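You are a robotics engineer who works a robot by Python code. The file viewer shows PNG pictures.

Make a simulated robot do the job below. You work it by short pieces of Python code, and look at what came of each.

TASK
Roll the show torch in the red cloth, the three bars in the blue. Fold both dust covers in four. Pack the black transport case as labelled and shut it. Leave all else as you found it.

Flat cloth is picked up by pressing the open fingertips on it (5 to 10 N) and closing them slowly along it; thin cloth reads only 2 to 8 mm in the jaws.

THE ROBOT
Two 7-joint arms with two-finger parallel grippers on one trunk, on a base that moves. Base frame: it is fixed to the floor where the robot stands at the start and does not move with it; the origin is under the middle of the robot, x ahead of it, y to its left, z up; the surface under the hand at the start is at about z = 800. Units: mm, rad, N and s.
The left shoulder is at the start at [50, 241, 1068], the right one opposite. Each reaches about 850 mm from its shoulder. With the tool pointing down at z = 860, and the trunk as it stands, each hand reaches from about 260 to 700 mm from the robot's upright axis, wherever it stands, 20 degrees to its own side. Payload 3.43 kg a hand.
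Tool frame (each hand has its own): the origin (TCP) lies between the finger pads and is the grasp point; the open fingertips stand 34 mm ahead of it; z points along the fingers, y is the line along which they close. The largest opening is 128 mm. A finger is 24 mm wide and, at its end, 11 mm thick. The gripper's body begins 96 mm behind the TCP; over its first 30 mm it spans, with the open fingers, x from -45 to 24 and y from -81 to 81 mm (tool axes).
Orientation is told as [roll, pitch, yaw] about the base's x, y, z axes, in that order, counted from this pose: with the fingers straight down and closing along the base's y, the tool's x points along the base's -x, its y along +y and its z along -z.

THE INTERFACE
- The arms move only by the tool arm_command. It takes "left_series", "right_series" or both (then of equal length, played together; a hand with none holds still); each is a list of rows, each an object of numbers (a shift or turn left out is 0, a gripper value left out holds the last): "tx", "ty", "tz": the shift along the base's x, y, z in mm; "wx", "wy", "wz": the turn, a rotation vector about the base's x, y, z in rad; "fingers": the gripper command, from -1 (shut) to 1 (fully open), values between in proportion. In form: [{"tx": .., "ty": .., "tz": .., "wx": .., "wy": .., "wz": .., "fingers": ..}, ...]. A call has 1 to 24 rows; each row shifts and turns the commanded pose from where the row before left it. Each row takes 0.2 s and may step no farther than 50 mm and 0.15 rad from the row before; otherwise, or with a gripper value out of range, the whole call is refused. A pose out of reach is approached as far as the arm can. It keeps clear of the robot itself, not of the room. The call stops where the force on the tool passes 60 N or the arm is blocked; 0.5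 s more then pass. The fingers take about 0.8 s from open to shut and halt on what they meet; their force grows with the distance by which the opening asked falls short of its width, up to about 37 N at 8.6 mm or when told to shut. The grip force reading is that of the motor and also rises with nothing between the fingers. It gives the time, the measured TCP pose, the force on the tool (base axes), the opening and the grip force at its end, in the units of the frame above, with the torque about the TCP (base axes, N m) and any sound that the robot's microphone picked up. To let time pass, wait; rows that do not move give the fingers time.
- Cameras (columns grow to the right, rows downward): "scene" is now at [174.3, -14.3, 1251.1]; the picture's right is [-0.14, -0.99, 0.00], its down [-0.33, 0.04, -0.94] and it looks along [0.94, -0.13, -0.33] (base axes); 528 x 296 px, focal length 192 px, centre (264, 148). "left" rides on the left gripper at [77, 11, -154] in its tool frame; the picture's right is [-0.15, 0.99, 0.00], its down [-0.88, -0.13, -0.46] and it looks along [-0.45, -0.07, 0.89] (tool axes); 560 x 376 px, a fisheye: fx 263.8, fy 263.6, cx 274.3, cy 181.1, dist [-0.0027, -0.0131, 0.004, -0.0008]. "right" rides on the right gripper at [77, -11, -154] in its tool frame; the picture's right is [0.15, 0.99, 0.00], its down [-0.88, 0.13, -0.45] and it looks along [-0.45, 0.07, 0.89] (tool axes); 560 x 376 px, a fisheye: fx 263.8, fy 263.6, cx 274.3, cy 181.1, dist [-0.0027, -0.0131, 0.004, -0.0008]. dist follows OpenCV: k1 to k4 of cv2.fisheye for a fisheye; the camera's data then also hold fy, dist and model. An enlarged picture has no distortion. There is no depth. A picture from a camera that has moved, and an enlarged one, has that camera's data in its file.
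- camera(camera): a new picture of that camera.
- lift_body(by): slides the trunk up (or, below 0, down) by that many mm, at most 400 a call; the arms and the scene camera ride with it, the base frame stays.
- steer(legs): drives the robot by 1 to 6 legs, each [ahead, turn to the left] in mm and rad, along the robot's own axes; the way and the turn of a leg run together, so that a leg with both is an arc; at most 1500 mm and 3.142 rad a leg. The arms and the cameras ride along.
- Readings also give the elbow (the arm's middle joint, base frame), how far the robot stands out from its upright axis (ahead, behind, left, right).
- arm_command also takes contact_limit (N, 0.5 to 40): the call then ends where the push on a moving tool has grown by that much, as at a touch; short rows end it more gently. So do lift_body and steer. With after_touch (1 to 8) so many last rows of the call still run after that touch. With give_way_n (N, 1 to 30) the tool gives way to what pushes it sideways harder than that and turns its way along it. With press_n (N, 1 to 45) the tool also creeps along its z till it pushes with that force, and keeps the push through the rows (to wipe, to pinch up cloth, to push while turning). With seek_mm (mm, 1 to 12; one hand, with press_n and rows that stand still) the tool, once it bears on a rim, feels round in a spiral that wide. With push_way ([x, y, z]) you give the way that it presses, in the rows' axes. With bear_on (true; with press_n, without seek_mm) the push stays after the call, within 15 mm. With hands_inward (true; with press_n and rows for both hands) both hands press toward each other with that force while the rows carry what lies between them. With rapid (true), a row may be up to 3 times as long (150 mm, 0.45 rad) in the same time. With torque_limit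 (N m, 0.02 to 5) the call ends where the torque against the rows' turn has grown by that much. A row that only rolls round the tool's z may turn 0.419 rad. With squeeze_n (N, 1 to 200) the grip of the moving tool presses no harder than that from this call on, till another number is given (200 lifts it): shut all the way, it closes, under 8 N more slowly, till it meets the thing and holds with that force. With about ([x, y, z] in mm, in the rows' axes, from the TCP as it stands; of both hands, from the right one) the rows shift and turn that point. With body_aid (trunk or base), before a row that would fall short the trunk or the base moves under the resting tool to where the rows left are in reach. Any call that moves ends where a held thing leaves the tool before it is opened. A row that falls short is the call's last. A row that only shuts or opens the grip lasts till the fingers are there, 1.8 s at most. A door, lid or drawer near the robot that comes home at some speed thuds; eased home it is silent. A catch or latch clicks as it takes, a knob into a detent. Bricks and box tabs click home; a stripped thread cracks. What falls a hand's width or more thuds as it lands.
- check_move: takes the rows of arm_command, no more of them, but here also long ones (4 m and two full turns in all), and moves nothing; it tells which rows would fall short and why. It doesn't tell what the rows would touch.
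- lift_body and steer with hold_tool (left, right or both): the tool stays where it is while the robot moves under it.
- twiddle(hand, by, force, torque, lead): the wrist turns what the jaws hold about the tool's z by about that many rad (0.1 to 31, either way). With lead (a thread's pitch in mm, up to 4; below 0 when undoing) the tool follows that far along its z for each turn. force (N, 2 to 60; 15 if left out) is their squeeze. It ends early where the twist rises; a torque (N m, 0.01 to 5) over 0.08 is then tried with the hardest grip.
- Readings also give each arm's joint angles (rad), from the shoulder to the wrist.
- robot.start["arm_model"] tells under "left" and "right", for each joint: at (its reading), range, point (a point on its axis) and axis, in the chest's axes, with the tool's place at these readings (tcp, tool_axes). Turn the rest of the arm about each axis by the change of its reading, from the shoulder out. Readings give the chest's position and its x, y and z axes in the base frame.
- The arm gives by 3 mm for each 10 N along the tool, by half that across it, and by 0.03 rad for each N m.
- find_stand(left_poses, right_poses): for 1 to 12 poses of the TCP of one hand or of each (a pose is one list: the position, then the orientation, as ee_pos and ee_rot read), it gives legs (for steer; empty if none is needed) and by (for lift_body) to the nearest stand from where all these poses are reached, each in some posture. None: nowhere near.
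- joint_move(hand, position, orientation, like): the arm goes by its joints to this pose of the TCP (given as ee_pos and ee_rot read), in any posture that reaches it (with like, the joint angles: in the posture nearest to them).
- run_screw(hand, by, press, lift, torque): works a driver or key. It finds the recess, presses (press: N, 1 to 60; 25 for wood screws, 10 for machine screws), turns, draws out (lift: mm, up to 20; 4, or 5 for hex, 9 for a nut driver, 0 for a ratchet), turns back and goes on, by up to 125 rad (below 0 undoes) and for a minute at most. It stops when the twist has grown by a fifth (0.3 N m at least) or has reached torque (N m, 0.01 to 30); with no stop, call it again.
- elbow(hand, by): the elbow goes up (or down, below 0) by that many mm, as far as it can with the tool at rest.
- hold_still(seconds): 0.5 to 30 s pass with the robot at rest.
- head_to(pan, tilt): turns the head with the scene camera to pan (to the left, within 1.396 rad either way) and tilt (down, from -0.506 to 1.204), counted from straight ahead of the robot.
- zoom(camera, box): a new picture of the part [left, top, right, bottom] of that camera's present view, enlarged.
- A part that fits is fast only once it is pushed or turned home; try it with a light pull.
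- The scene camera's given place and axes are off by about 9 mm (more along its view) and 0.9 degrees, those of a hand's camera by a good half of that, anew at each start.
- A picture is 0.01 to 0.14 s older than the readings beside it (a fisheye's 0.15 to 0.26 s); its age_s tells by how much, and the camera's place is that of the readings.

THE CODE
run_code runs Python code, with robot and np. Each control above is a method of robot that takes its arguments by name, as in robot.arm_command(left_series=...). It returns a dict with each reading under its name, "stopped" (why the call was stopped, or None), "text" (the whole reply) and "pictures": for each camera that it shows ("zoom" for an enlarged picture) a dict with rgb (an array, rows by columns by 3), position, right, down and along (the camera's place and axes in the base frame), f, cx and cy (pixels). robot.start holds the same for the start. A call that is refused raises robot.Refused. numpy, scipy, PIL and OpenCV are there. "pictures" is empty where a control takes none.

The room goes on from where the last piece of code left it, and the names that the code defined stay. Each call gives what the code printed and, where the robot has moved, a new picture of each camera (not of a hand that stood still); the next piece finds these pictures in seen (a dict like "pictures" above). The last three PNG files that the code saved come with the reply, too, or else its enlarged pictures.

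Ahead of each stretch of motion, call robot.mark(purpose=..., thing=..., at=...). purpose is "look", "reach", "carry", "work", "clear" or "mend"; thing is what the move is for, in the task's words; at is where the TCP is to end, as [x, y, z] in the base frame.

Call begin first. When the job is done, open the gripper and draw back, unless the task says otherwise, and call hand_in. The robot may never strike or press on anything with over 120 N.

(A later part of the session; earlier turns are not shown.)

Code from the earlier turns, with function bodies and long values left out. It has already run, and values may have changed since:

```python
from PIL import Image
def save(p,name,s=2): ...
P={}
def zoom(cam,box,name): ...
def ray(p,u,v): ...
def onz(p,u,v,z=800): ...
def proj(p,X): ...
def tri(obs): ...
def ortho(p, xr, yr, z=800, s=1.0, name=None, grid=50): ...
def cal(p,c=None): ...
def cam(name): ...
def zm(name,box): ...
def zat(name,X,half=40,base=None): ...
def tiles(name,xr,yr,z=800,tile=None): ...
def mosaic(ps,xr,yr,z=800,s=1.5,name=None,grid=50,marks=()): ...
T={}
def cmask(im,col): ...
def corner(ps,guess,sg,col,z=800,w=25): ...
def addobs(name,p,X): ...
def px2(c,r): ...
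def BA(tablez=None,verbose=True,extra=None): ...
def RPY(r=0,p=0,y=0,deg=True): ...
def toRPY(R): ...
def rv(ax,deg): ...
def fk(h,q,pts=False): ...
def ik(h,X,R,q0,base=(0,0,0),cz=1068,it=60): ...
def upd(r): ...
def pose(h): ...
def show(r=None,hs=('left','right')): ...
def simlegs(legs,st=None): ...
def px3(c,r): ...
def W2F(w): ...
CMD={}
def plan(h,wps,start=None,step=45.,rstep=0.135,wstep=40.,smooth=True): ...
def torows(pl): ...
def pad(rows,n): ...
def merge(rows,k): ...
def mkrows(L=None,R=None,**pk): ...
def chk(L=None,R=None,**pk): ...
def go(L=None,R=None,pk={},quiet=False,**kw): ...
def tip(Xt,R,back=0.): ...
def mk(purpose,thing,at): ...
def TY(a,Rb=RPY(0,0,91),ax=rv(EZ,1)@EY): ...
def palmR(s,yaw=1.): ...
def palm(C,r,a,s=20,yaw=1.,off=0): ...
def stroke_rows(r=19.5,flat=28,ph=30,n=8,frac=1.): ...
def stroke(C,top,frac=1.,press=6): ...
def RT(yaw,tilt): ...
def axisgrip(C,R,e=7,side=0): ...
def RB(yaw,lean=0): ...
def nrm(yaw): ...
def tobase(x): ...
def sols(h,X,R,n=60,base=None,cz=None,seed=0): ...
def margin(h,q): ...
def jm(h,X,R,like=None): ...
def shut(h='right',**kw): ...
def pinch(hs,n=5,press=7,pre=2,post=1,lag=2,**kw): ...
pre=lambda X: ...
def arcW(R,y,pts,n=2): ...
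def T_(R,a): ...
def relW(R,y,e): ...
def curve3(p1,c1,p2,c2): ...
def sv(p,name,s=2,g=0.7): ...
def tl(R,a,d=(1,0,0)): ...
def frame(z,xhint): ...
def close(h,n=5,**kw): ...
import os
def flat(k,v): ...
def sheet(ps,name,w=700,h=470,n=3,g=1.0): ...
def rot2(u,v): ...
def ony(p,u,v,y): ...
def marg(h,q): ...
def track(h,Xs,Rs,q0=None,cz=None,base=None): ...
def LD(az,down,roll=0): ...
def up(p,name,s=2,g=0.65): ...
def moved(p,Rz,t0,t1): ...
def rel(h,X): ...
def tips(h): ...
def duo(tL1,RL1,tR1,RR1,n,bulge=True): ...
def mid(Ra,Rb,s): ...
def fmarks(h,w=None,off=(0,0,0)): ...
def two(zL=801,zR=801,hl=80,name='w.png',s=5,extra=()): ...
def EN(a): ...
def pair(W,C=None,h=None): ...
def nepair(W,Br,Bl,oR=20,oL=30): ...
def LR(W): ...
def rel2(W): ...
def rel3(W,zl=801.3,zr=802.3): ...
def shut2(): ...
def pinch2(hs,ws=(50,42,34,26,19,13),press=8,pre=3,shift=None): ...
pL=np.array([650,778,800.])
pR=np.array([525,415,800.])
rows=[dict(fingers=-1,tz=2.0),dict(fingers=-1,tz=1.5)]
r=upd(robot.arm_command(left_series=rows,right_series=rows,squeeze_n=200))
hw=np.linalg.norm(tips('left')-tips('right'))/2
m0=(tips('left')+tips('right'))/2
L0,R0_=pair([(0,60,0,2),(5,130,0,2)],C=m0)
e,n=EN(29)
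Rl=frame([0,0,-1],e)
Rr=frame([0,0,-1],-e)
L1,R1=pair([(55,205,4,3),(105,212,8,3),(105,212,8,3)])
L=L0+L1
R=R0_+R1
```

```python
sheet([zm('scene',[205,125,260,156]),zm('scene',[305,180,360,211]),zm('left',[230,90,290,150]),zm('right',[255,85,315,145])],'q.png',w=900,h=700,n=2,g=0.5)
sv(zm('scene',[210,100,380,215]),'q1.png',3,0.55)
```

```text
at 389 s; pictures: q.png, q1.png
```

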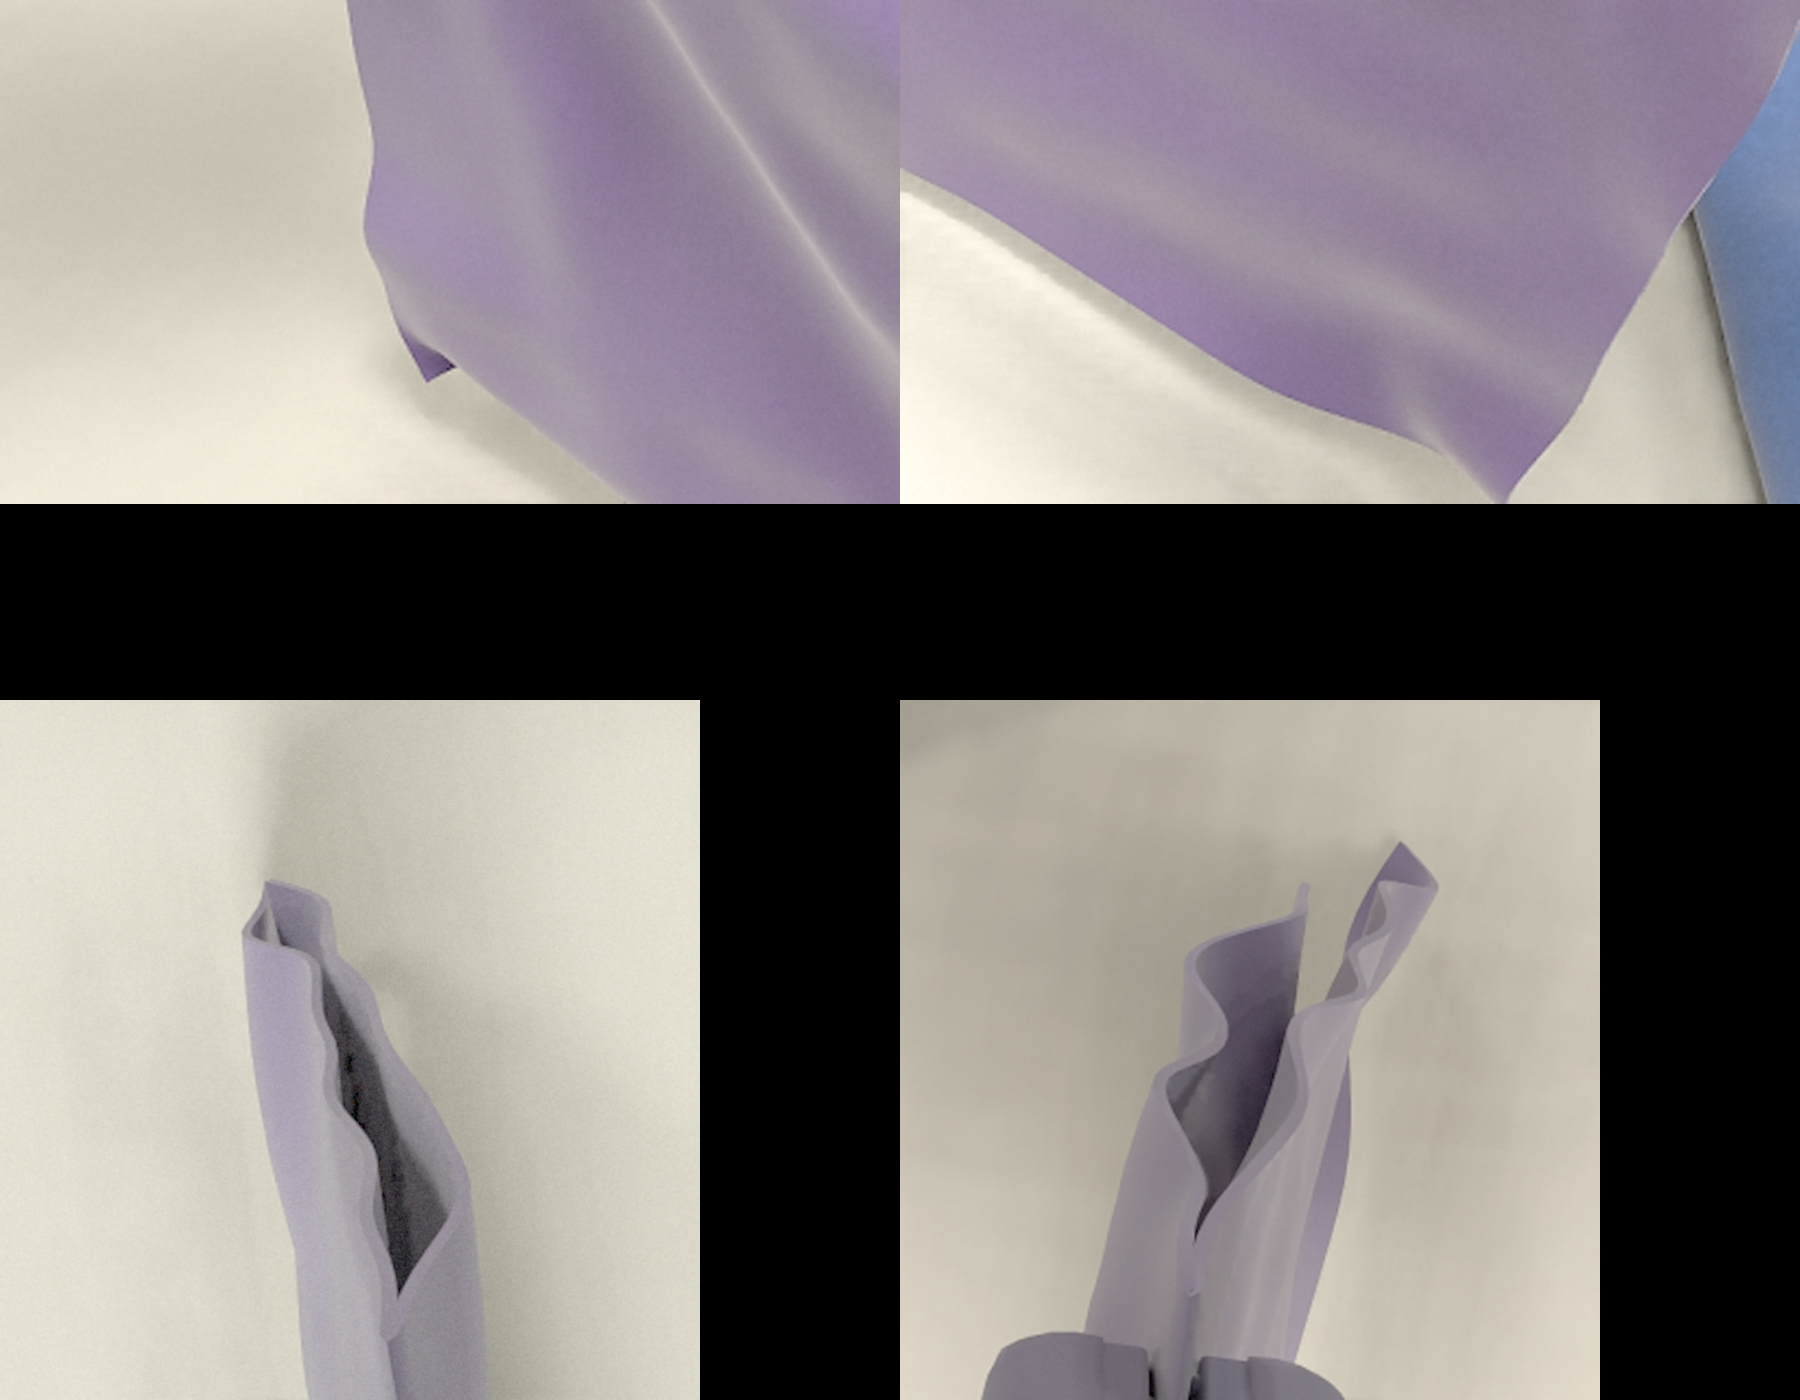

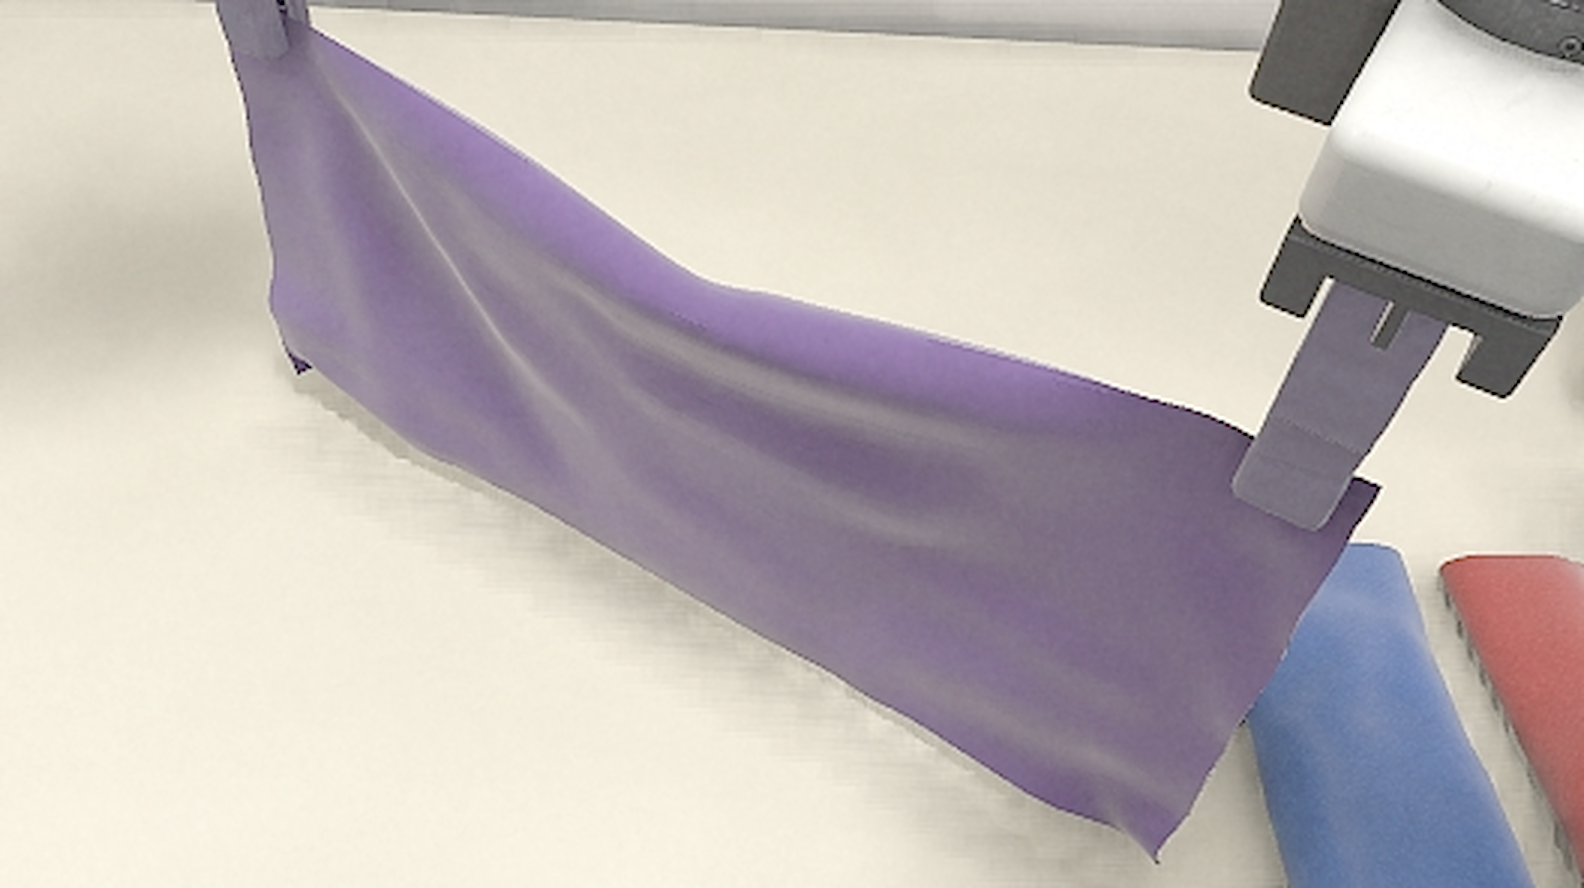

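```python
L,R=pair([(115,197,8,2),(95,165,10,2),(20,92,12,4),(-52,28,15,4),(-72,9,15,2)],h=hw+2)
L2,R2_=pair([(-80,9,15,1,24),(-94,12,15,1,52),(-96,45,10,2,52),(-85,70,5,1,56)],h=hw+2)
if chk(L=L+L2,R=R+R2_): go(L=L+L2,R=R+R2_)
T['v']=tiles('scene',(330,800),(300,950)); mosaic(T['v'],(320,800),(280,950),name='v.png',s=1.7)
sheet([cam('left'),cam('right')],'q.png',w=980,h=660,n=2,g=0.6)
```

```text
19 rows (x1): every row is in reach
  > left joints allow a turn about the tool's z of: [1.745, -4.189]
  > right joints allow a turn about the tool's z of: [2.443, -3.665]
left [579.3 792.1 903.6] rpy [   5.3    0.3 -118.7] F [-1.2, 0.8, -0.7] w 56.2 g 0.1 q [ 1.76  1.13 -2.02  1.89  1.52 -1.19 -1.18] el [361.0, 1010.0, 1226.0]
right [391.1 451.9 903. ] rpy [-4.9 -0.2 61. ] F [0.4, 0.7, -0.3] w 55.9 g 0.1 q [ 1.53  0.3  -1.79  2.16  1.34 -1.45  0.68] el [402.0, 167.0, 1192.0]
t 393.8 base [97.0, 527.9, -0.141] chest z 1207.0
at 394 s; pictures: scene, right, left, v.png, q.png
```

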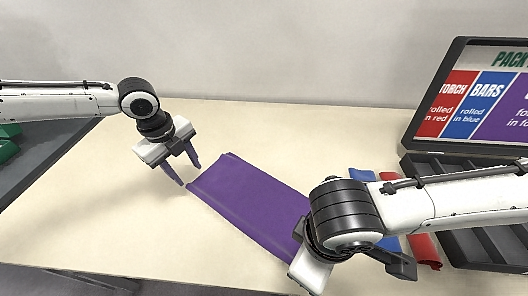

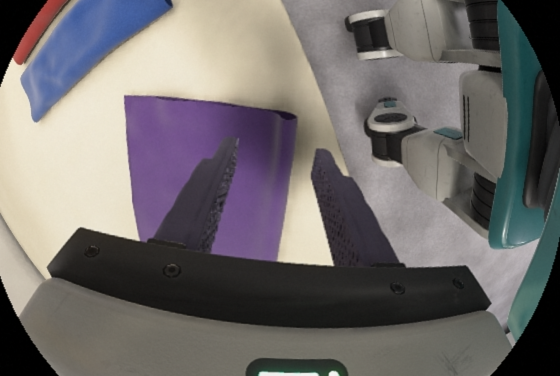

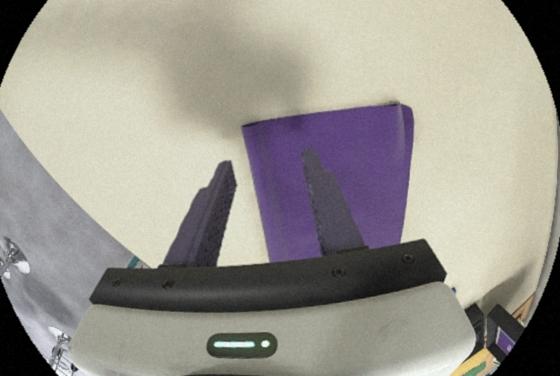

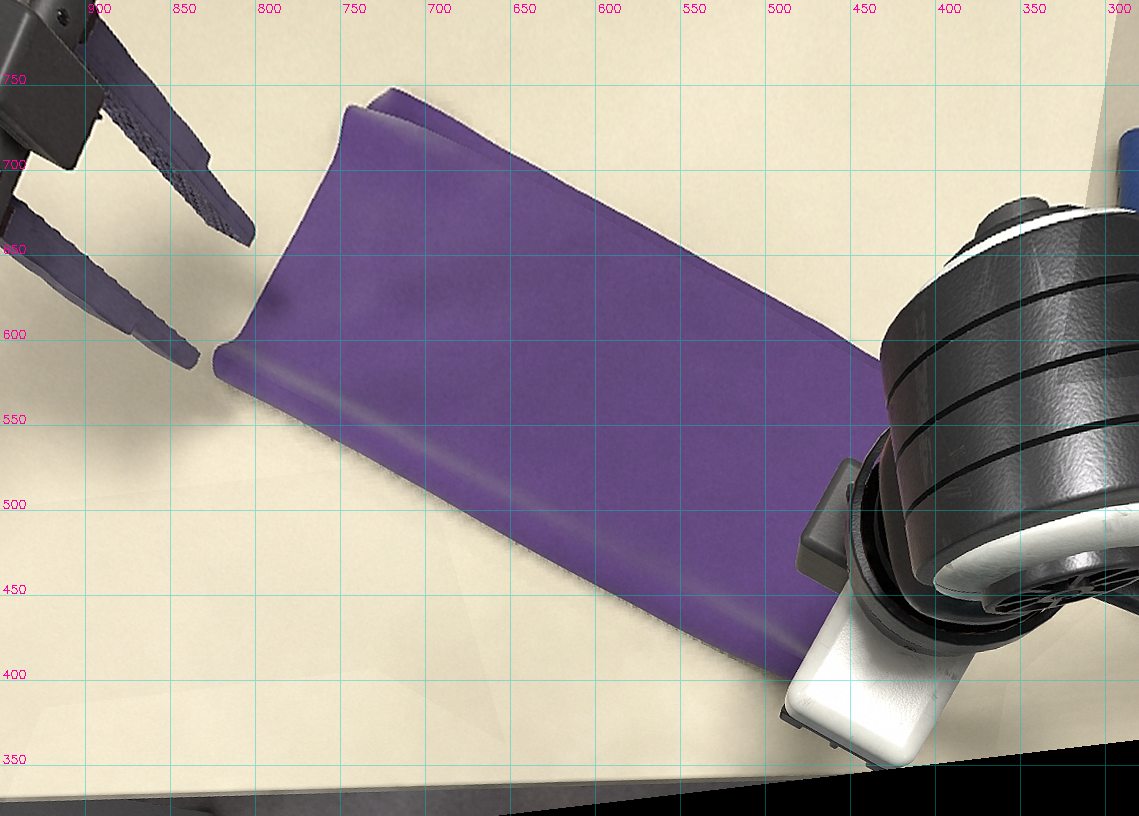

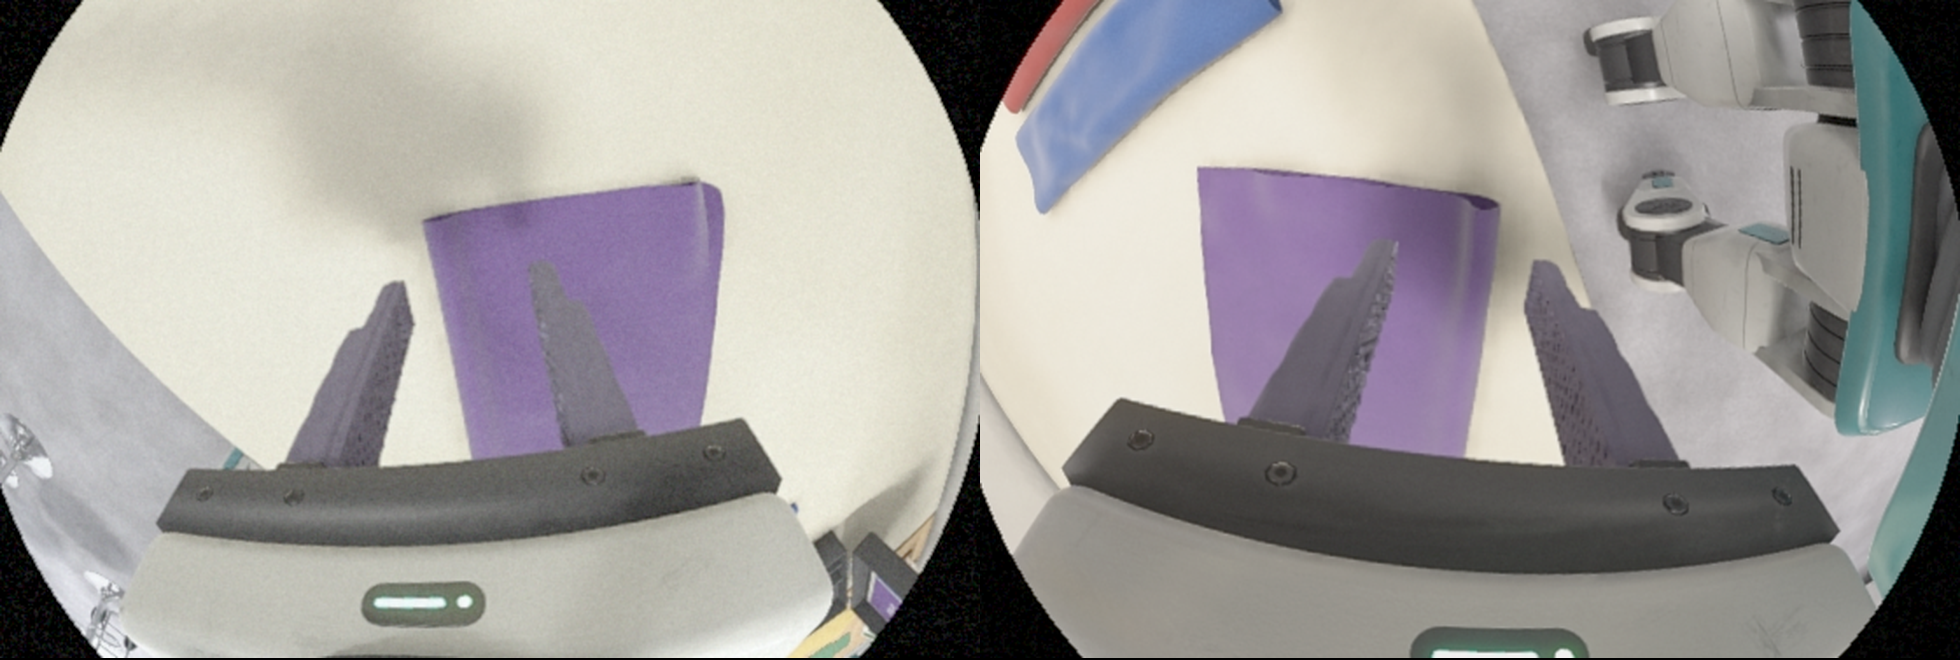

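```python
T['vl']=tiles('left',(540,780),(680,860)); mosaic(T['vl'],(540,780),(670,870),z=802,name='vl.png',s=4,grid=20)
T['vr']=tiles('right',(340,600),(320,500)); mosaic(T['vr'],(340,580),(320,520),z=802,name='vr.png',s=4,grid=20)
Image.fromarray((255*(np.concatenate([np.asarray(Image.open(f)) for f in ('vl.png','vr.png')],1)/255.)**0.6).astype(np.uint8)).save('w.png'); os.remove('vl.png'); os.remove('vr.png')
sheet([zat('left',[735,735,805],30),zat('scene',[735,735,805],12),zat('right',[530,360,805],35),zat('right',[385,440,805],30)],'q.png',w=900,h=700,n=2,g=0.5)
```

```text
at 394 s; pictures: w.png, q.png
```

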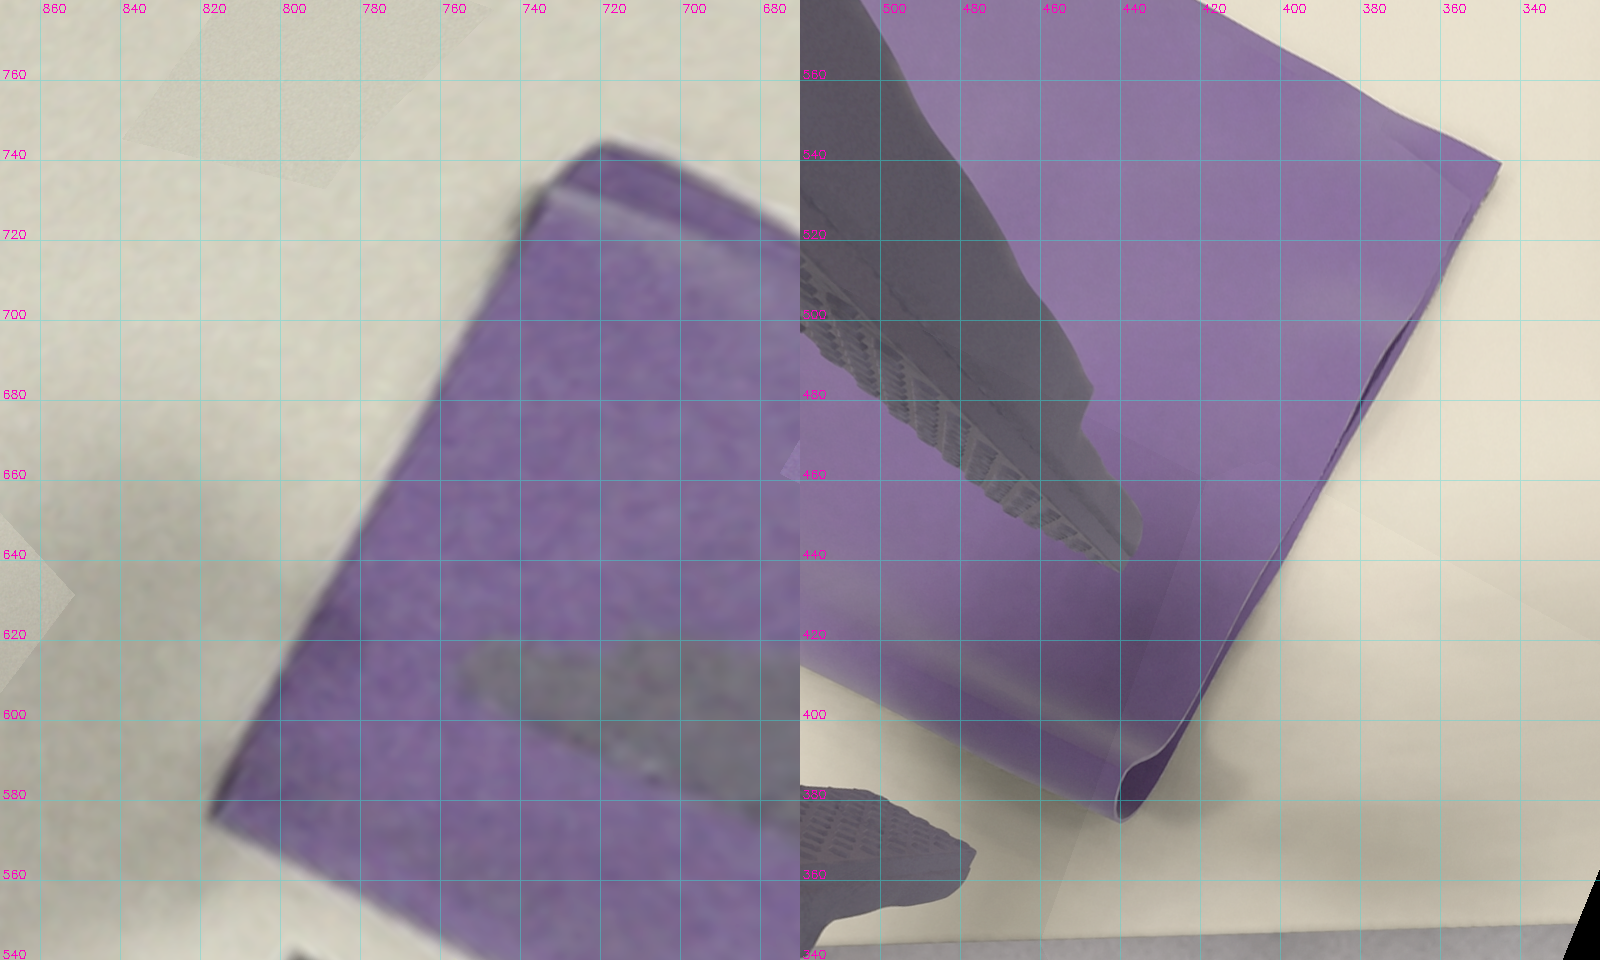

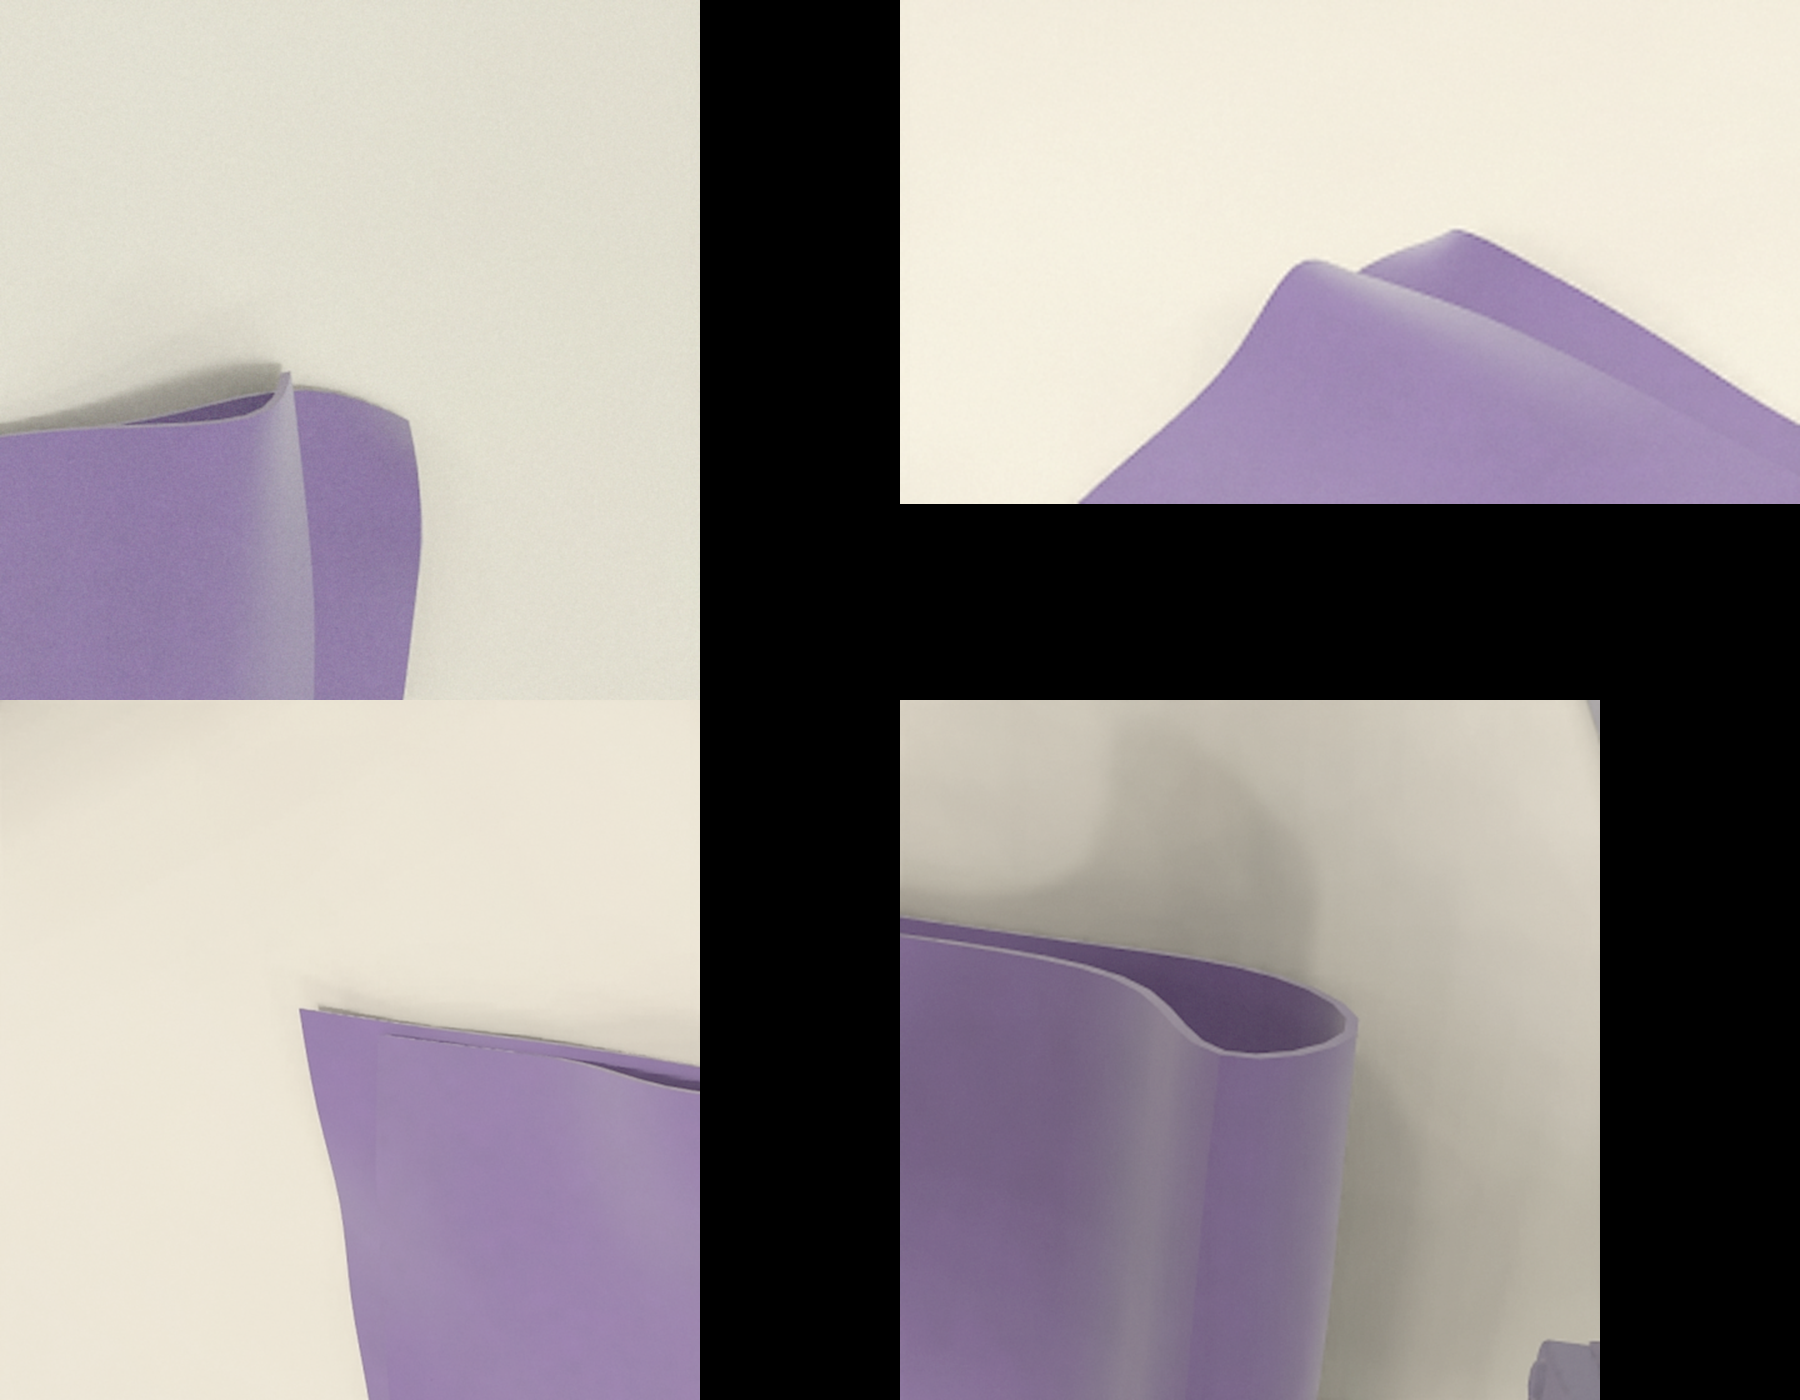

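```python
mk('look','second dust cover',pose('right')[0])
r=upd(robot.head_to(pan=-1.39,tilt=0.4)); P['k5']=cam('scene')
K5=[zm('scene',[x,y,x+176,y+99]) for y in (0,99,197) for x in (0,176,352)]
sheet(K5,'k5.png',w=660,h=370,g=0.85)
```

```text
at 396 s; pictures: scene, k5.png
```

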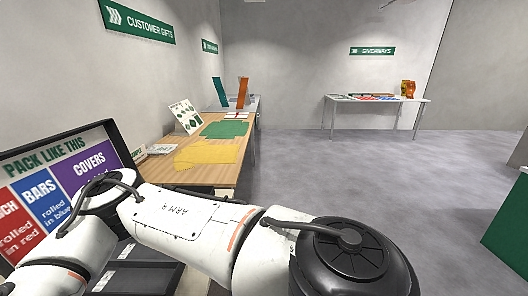

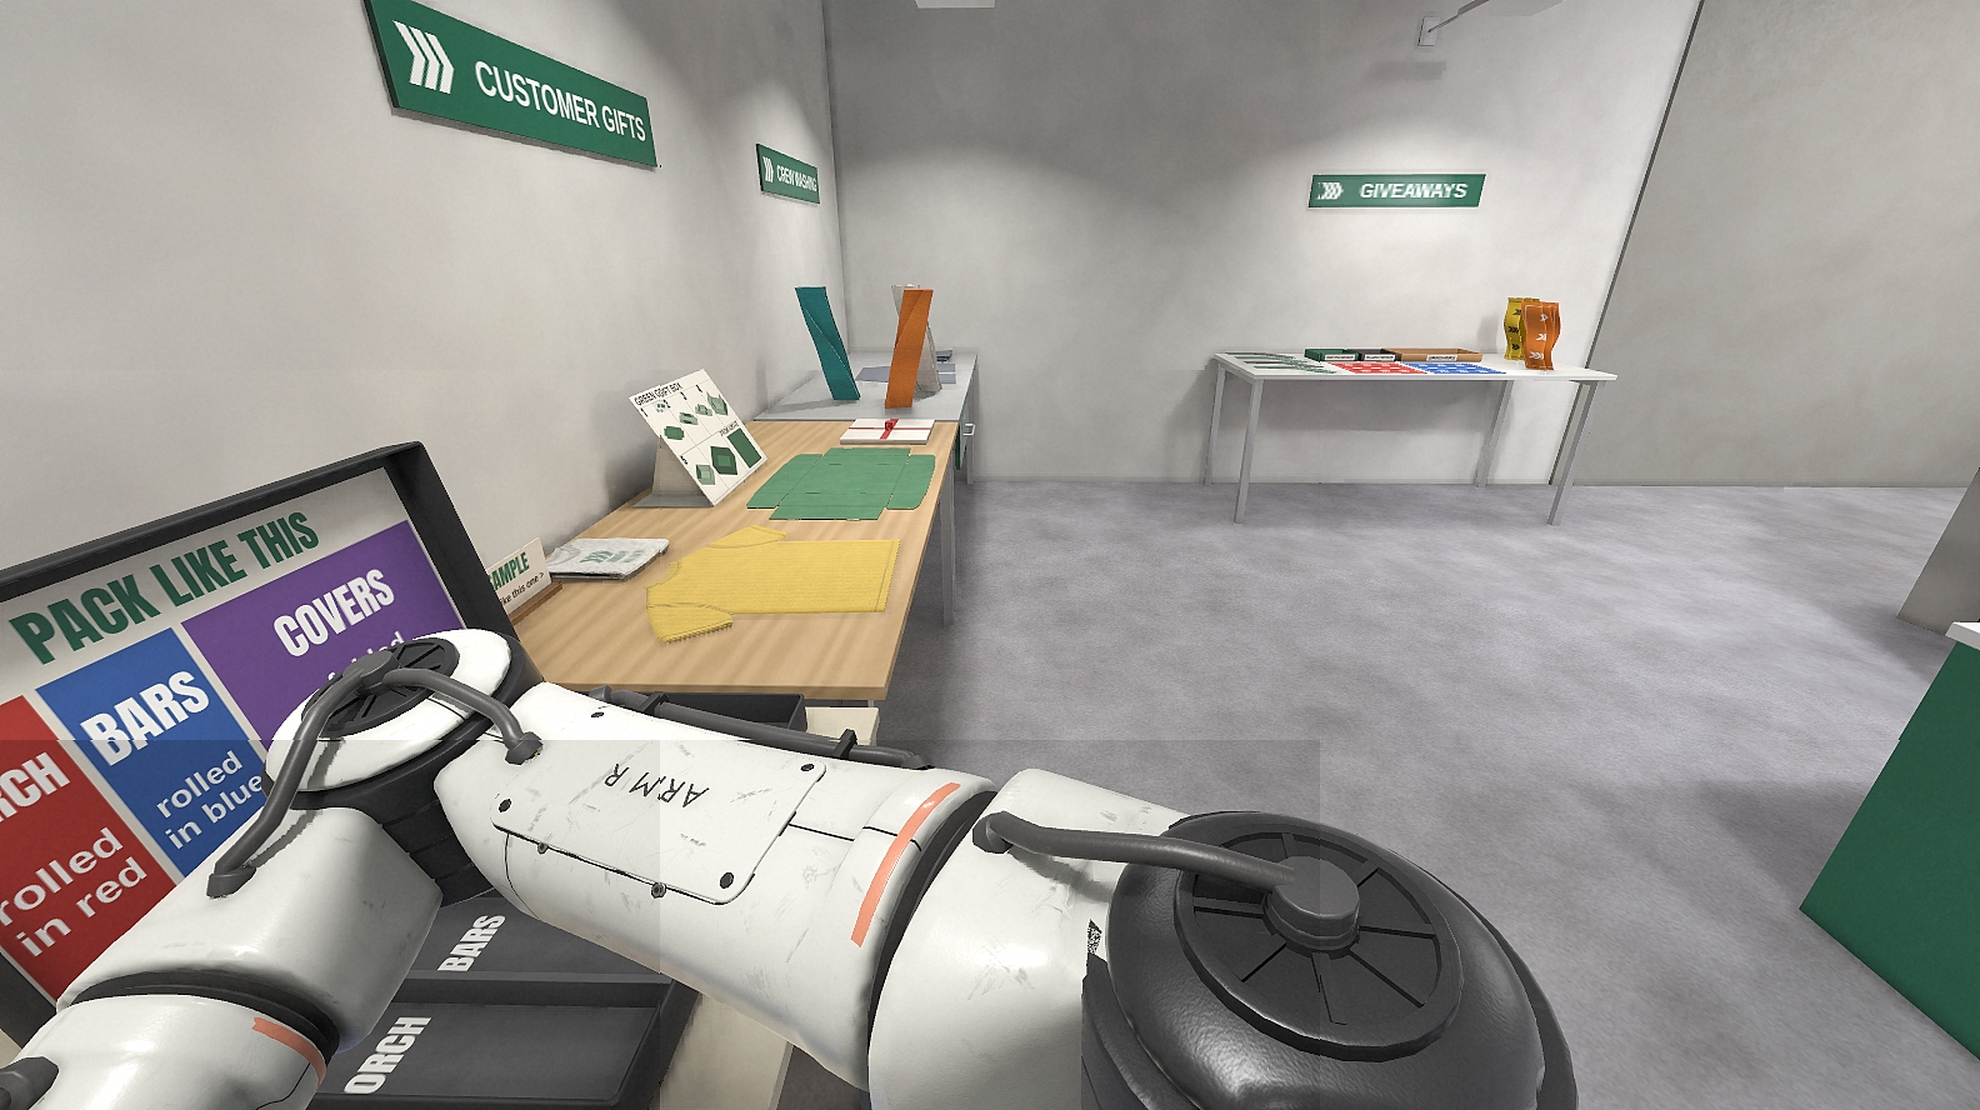

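```python
upd(robot.head_to(pan=0.2,tilt=0.85))
e,n=EN(28.8); Mn=np.array([476,627.5,800]); Mf=np.array([643.5,533.5,800])
pL=Mn+34*n; pR=Mf-29*n; print(pL,pR,np.linalg.norm(pL-pR))
Rl=frame([0,0,-1],-n); Rr=frame([0,0,-1],n)
Rrm=mid(pose('right')[1],Rr,0.6); Rlm=mid(pose('left')[1],Rl,0.6)
L=[(tip([510,735,875],Rlm),Rlm,58,7),(tip(pL+[0,0,55],Rl),Rl,58,6),(None,None,None,1)]
R=[(tip([560,450,875],Rrm),Rrm,58,7),(tip(pR+[0,0,55],Rr),Rr,58,6)]
mk('reach','middle of the half-folded cover',tip(pR,Rr))
if chk(L=L,R=R):
    go(L=L,R=R); two(hl=90,s=4.4,zL=803,zR=803); os.remove('tmp.png')
```

```text
[505.79442712 611.12037508 800.        ] [618.08710628 547.47085655 800.        ] 129.0771358591967
14 rows (x1): every row is in reach
  > left joints allow a turn about the tool's z of: [3.84, -1.92]
  > right joints allow a turn about the tool's z of: [4.712, -1.222]
left [505.8 611.5 889.2] rpy [ -0.2   0.  -29.1] F [-0.2, 2.0, 0.2] w 56.2 g 0.0 q [ 1.68  0.64 -1.96  1.98  1.52 -1.24  0.96] el [458.0, 892.0, 1223.0]
right [617.5 548.  888.7] rpy [-1.000e-01  1.000e-01  1.513e+02] F [-0.9, -0.3, 0.8] w 55.9 g 0.0 q [ 1.47 -0.22 -1.72  0.82  1.59 -1.41 -1.73] el [419.0, 327.0, 1171.0]
t 401.5 base [97.0, 527.9, -0.141] chest z 1203.2
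at 402 s; pictures: scene, right, left, w.png
```

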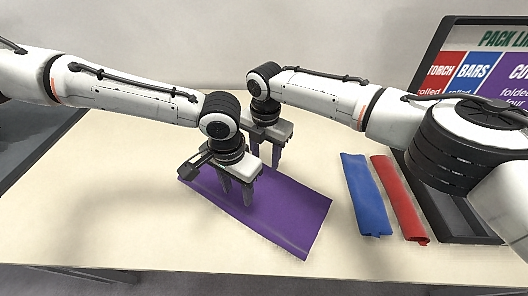

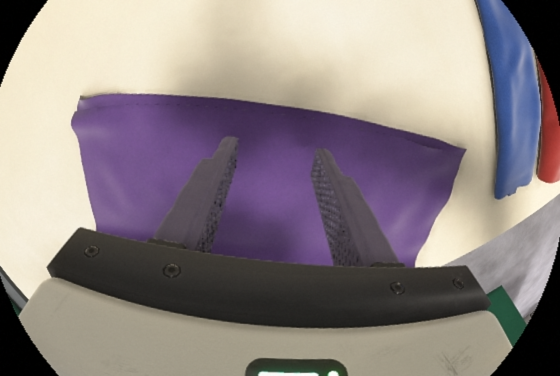

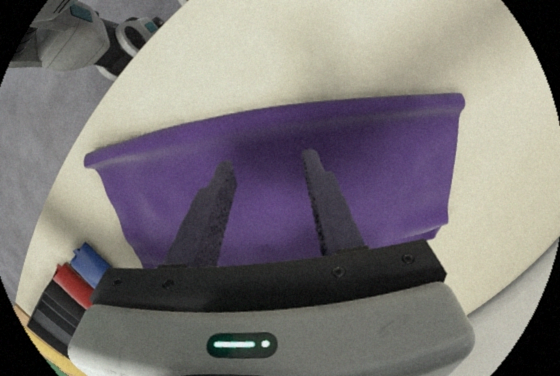

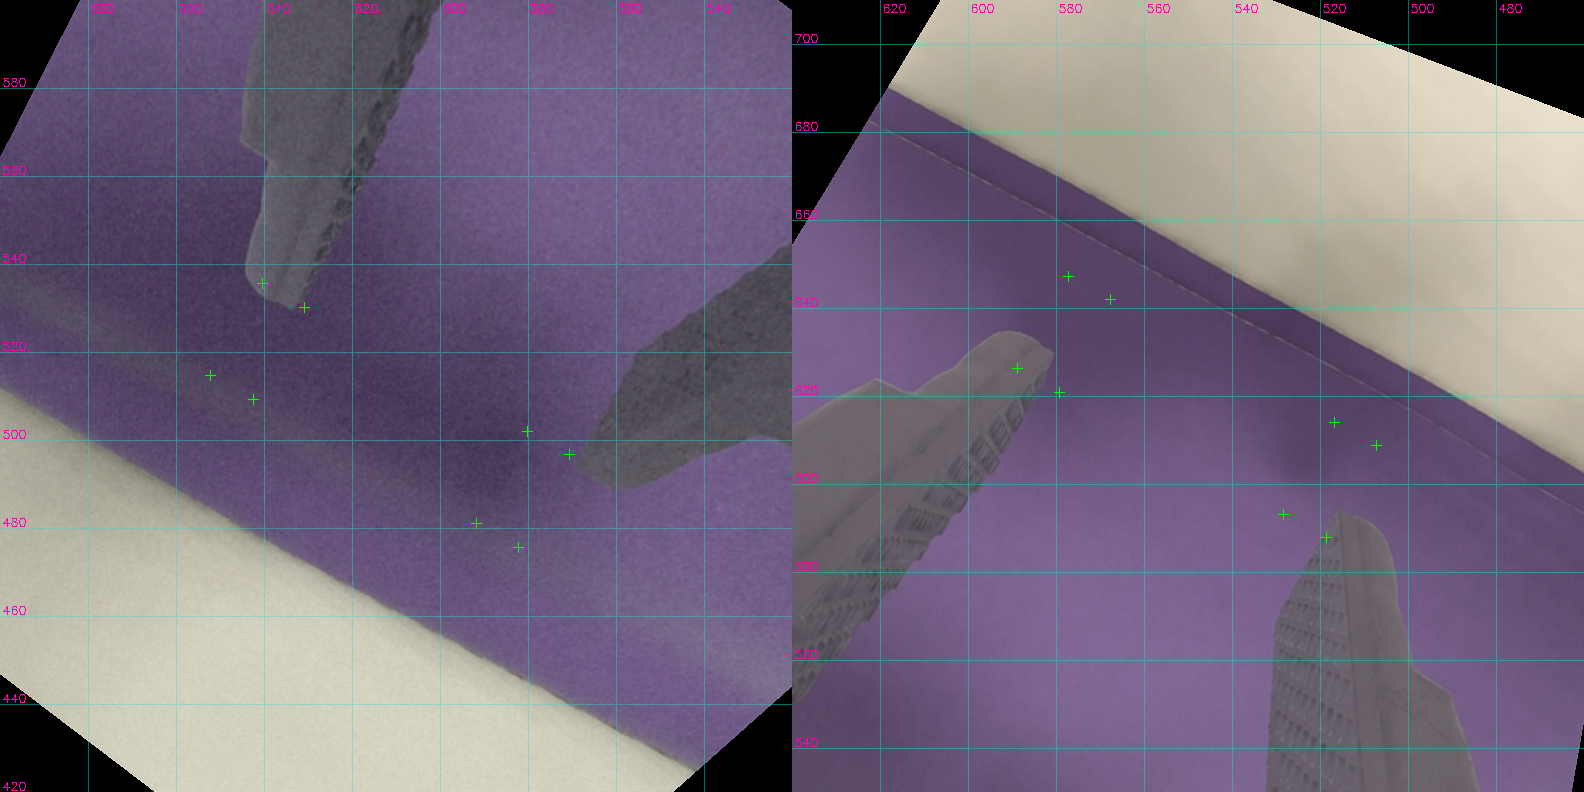

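```python
go(L=[(tip(pL+[0,0,14],Rl),Rl,70,2),(tip(pL+[0,0,3.8],Rl),Rl,70,1)],R=[(tip(pR+[0,0,14],Rr),Rr,70,2),(tip(pR+[0,0,4.3],Rr),Rr,70,1)],quiet=True)
pinch2(['left','right'],ws=(61,52,43,34,25,16),pre=2)
rows=[dict(fingers=-1,tz=2.0),dict(fingers=-1,tz=1.5)]
r=upd(robot.arm_command(left_series=rows,right_series=rows,squeeze_n=200)); show(r)
sheet([zat('left',tips('left'),90),zat('right',tips('right'),90)],'q.png',w=800,h=800,n=2,g=0.55)
T['v']=tiles('scene',(330,800),(300,900)); mosaic(T['v'],(320,800),(280,900),name='v.png',s=1.7);
```

```text
> left joints allow a turn about the tool's z of: [4.014, -2.094]
  > right joints allow a turn about the tool's z of: [4.712, -1.222]
left [506.5 610.8 836.2] rpy [  0.2  -0.3 -28.7] F [0.5, -0.1, 5.5] w 3.0 g 36.7 q [ 1.56  0.6  -2.    1.92  1.4  -1.16  0.99] el [463.0, 882.0, 1195.0]
right [618.8 548.4 837.7] rpy [-4.00e-01  1.00e-01  1.51e+02] F [-2.1, 0.5, 9.2] w 6.1 g 5.7 q [ 1.37 -0.26 -1.76  0.7   1.55 -1.33 -1.78] el [411.0, 341.0, 1144.0]
t 410.8 base [96.9, 527.9, -0.141] chest z 1207.2
  > left joints allow a turn about the tool's z of: [4.014, -2.094]
  > right joints allow a turn about the tool's z of: [4.712, -1.222]
left [505.9 610.6 836.5] rpy [  0.2  -0.4 -28.7] F [0.9, -1.0, 1.0] w 3.0 g 38.0 q [ 1.56  0.6  -2.    1.92  1.39 -1.16  1.  ] el [463.0, 882.0, 1195.0]
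right [617.9 547.9 838.3] rpy [-2.00e-01 -1.00e-01  1.51e+02] F [-2.7, -0.7, 1.1] w 5.7 g 5.9 q [ 1.37 -0.26 -1.76  0.71  1.55 -1.33 -1.78] el [412.0, 339.0, 1145.0]
t 411.5 base [96.9, 527.9, -0.141] chest z 1207.0
at 412 s; pictures: scene, right, left, q.png, v.png
```

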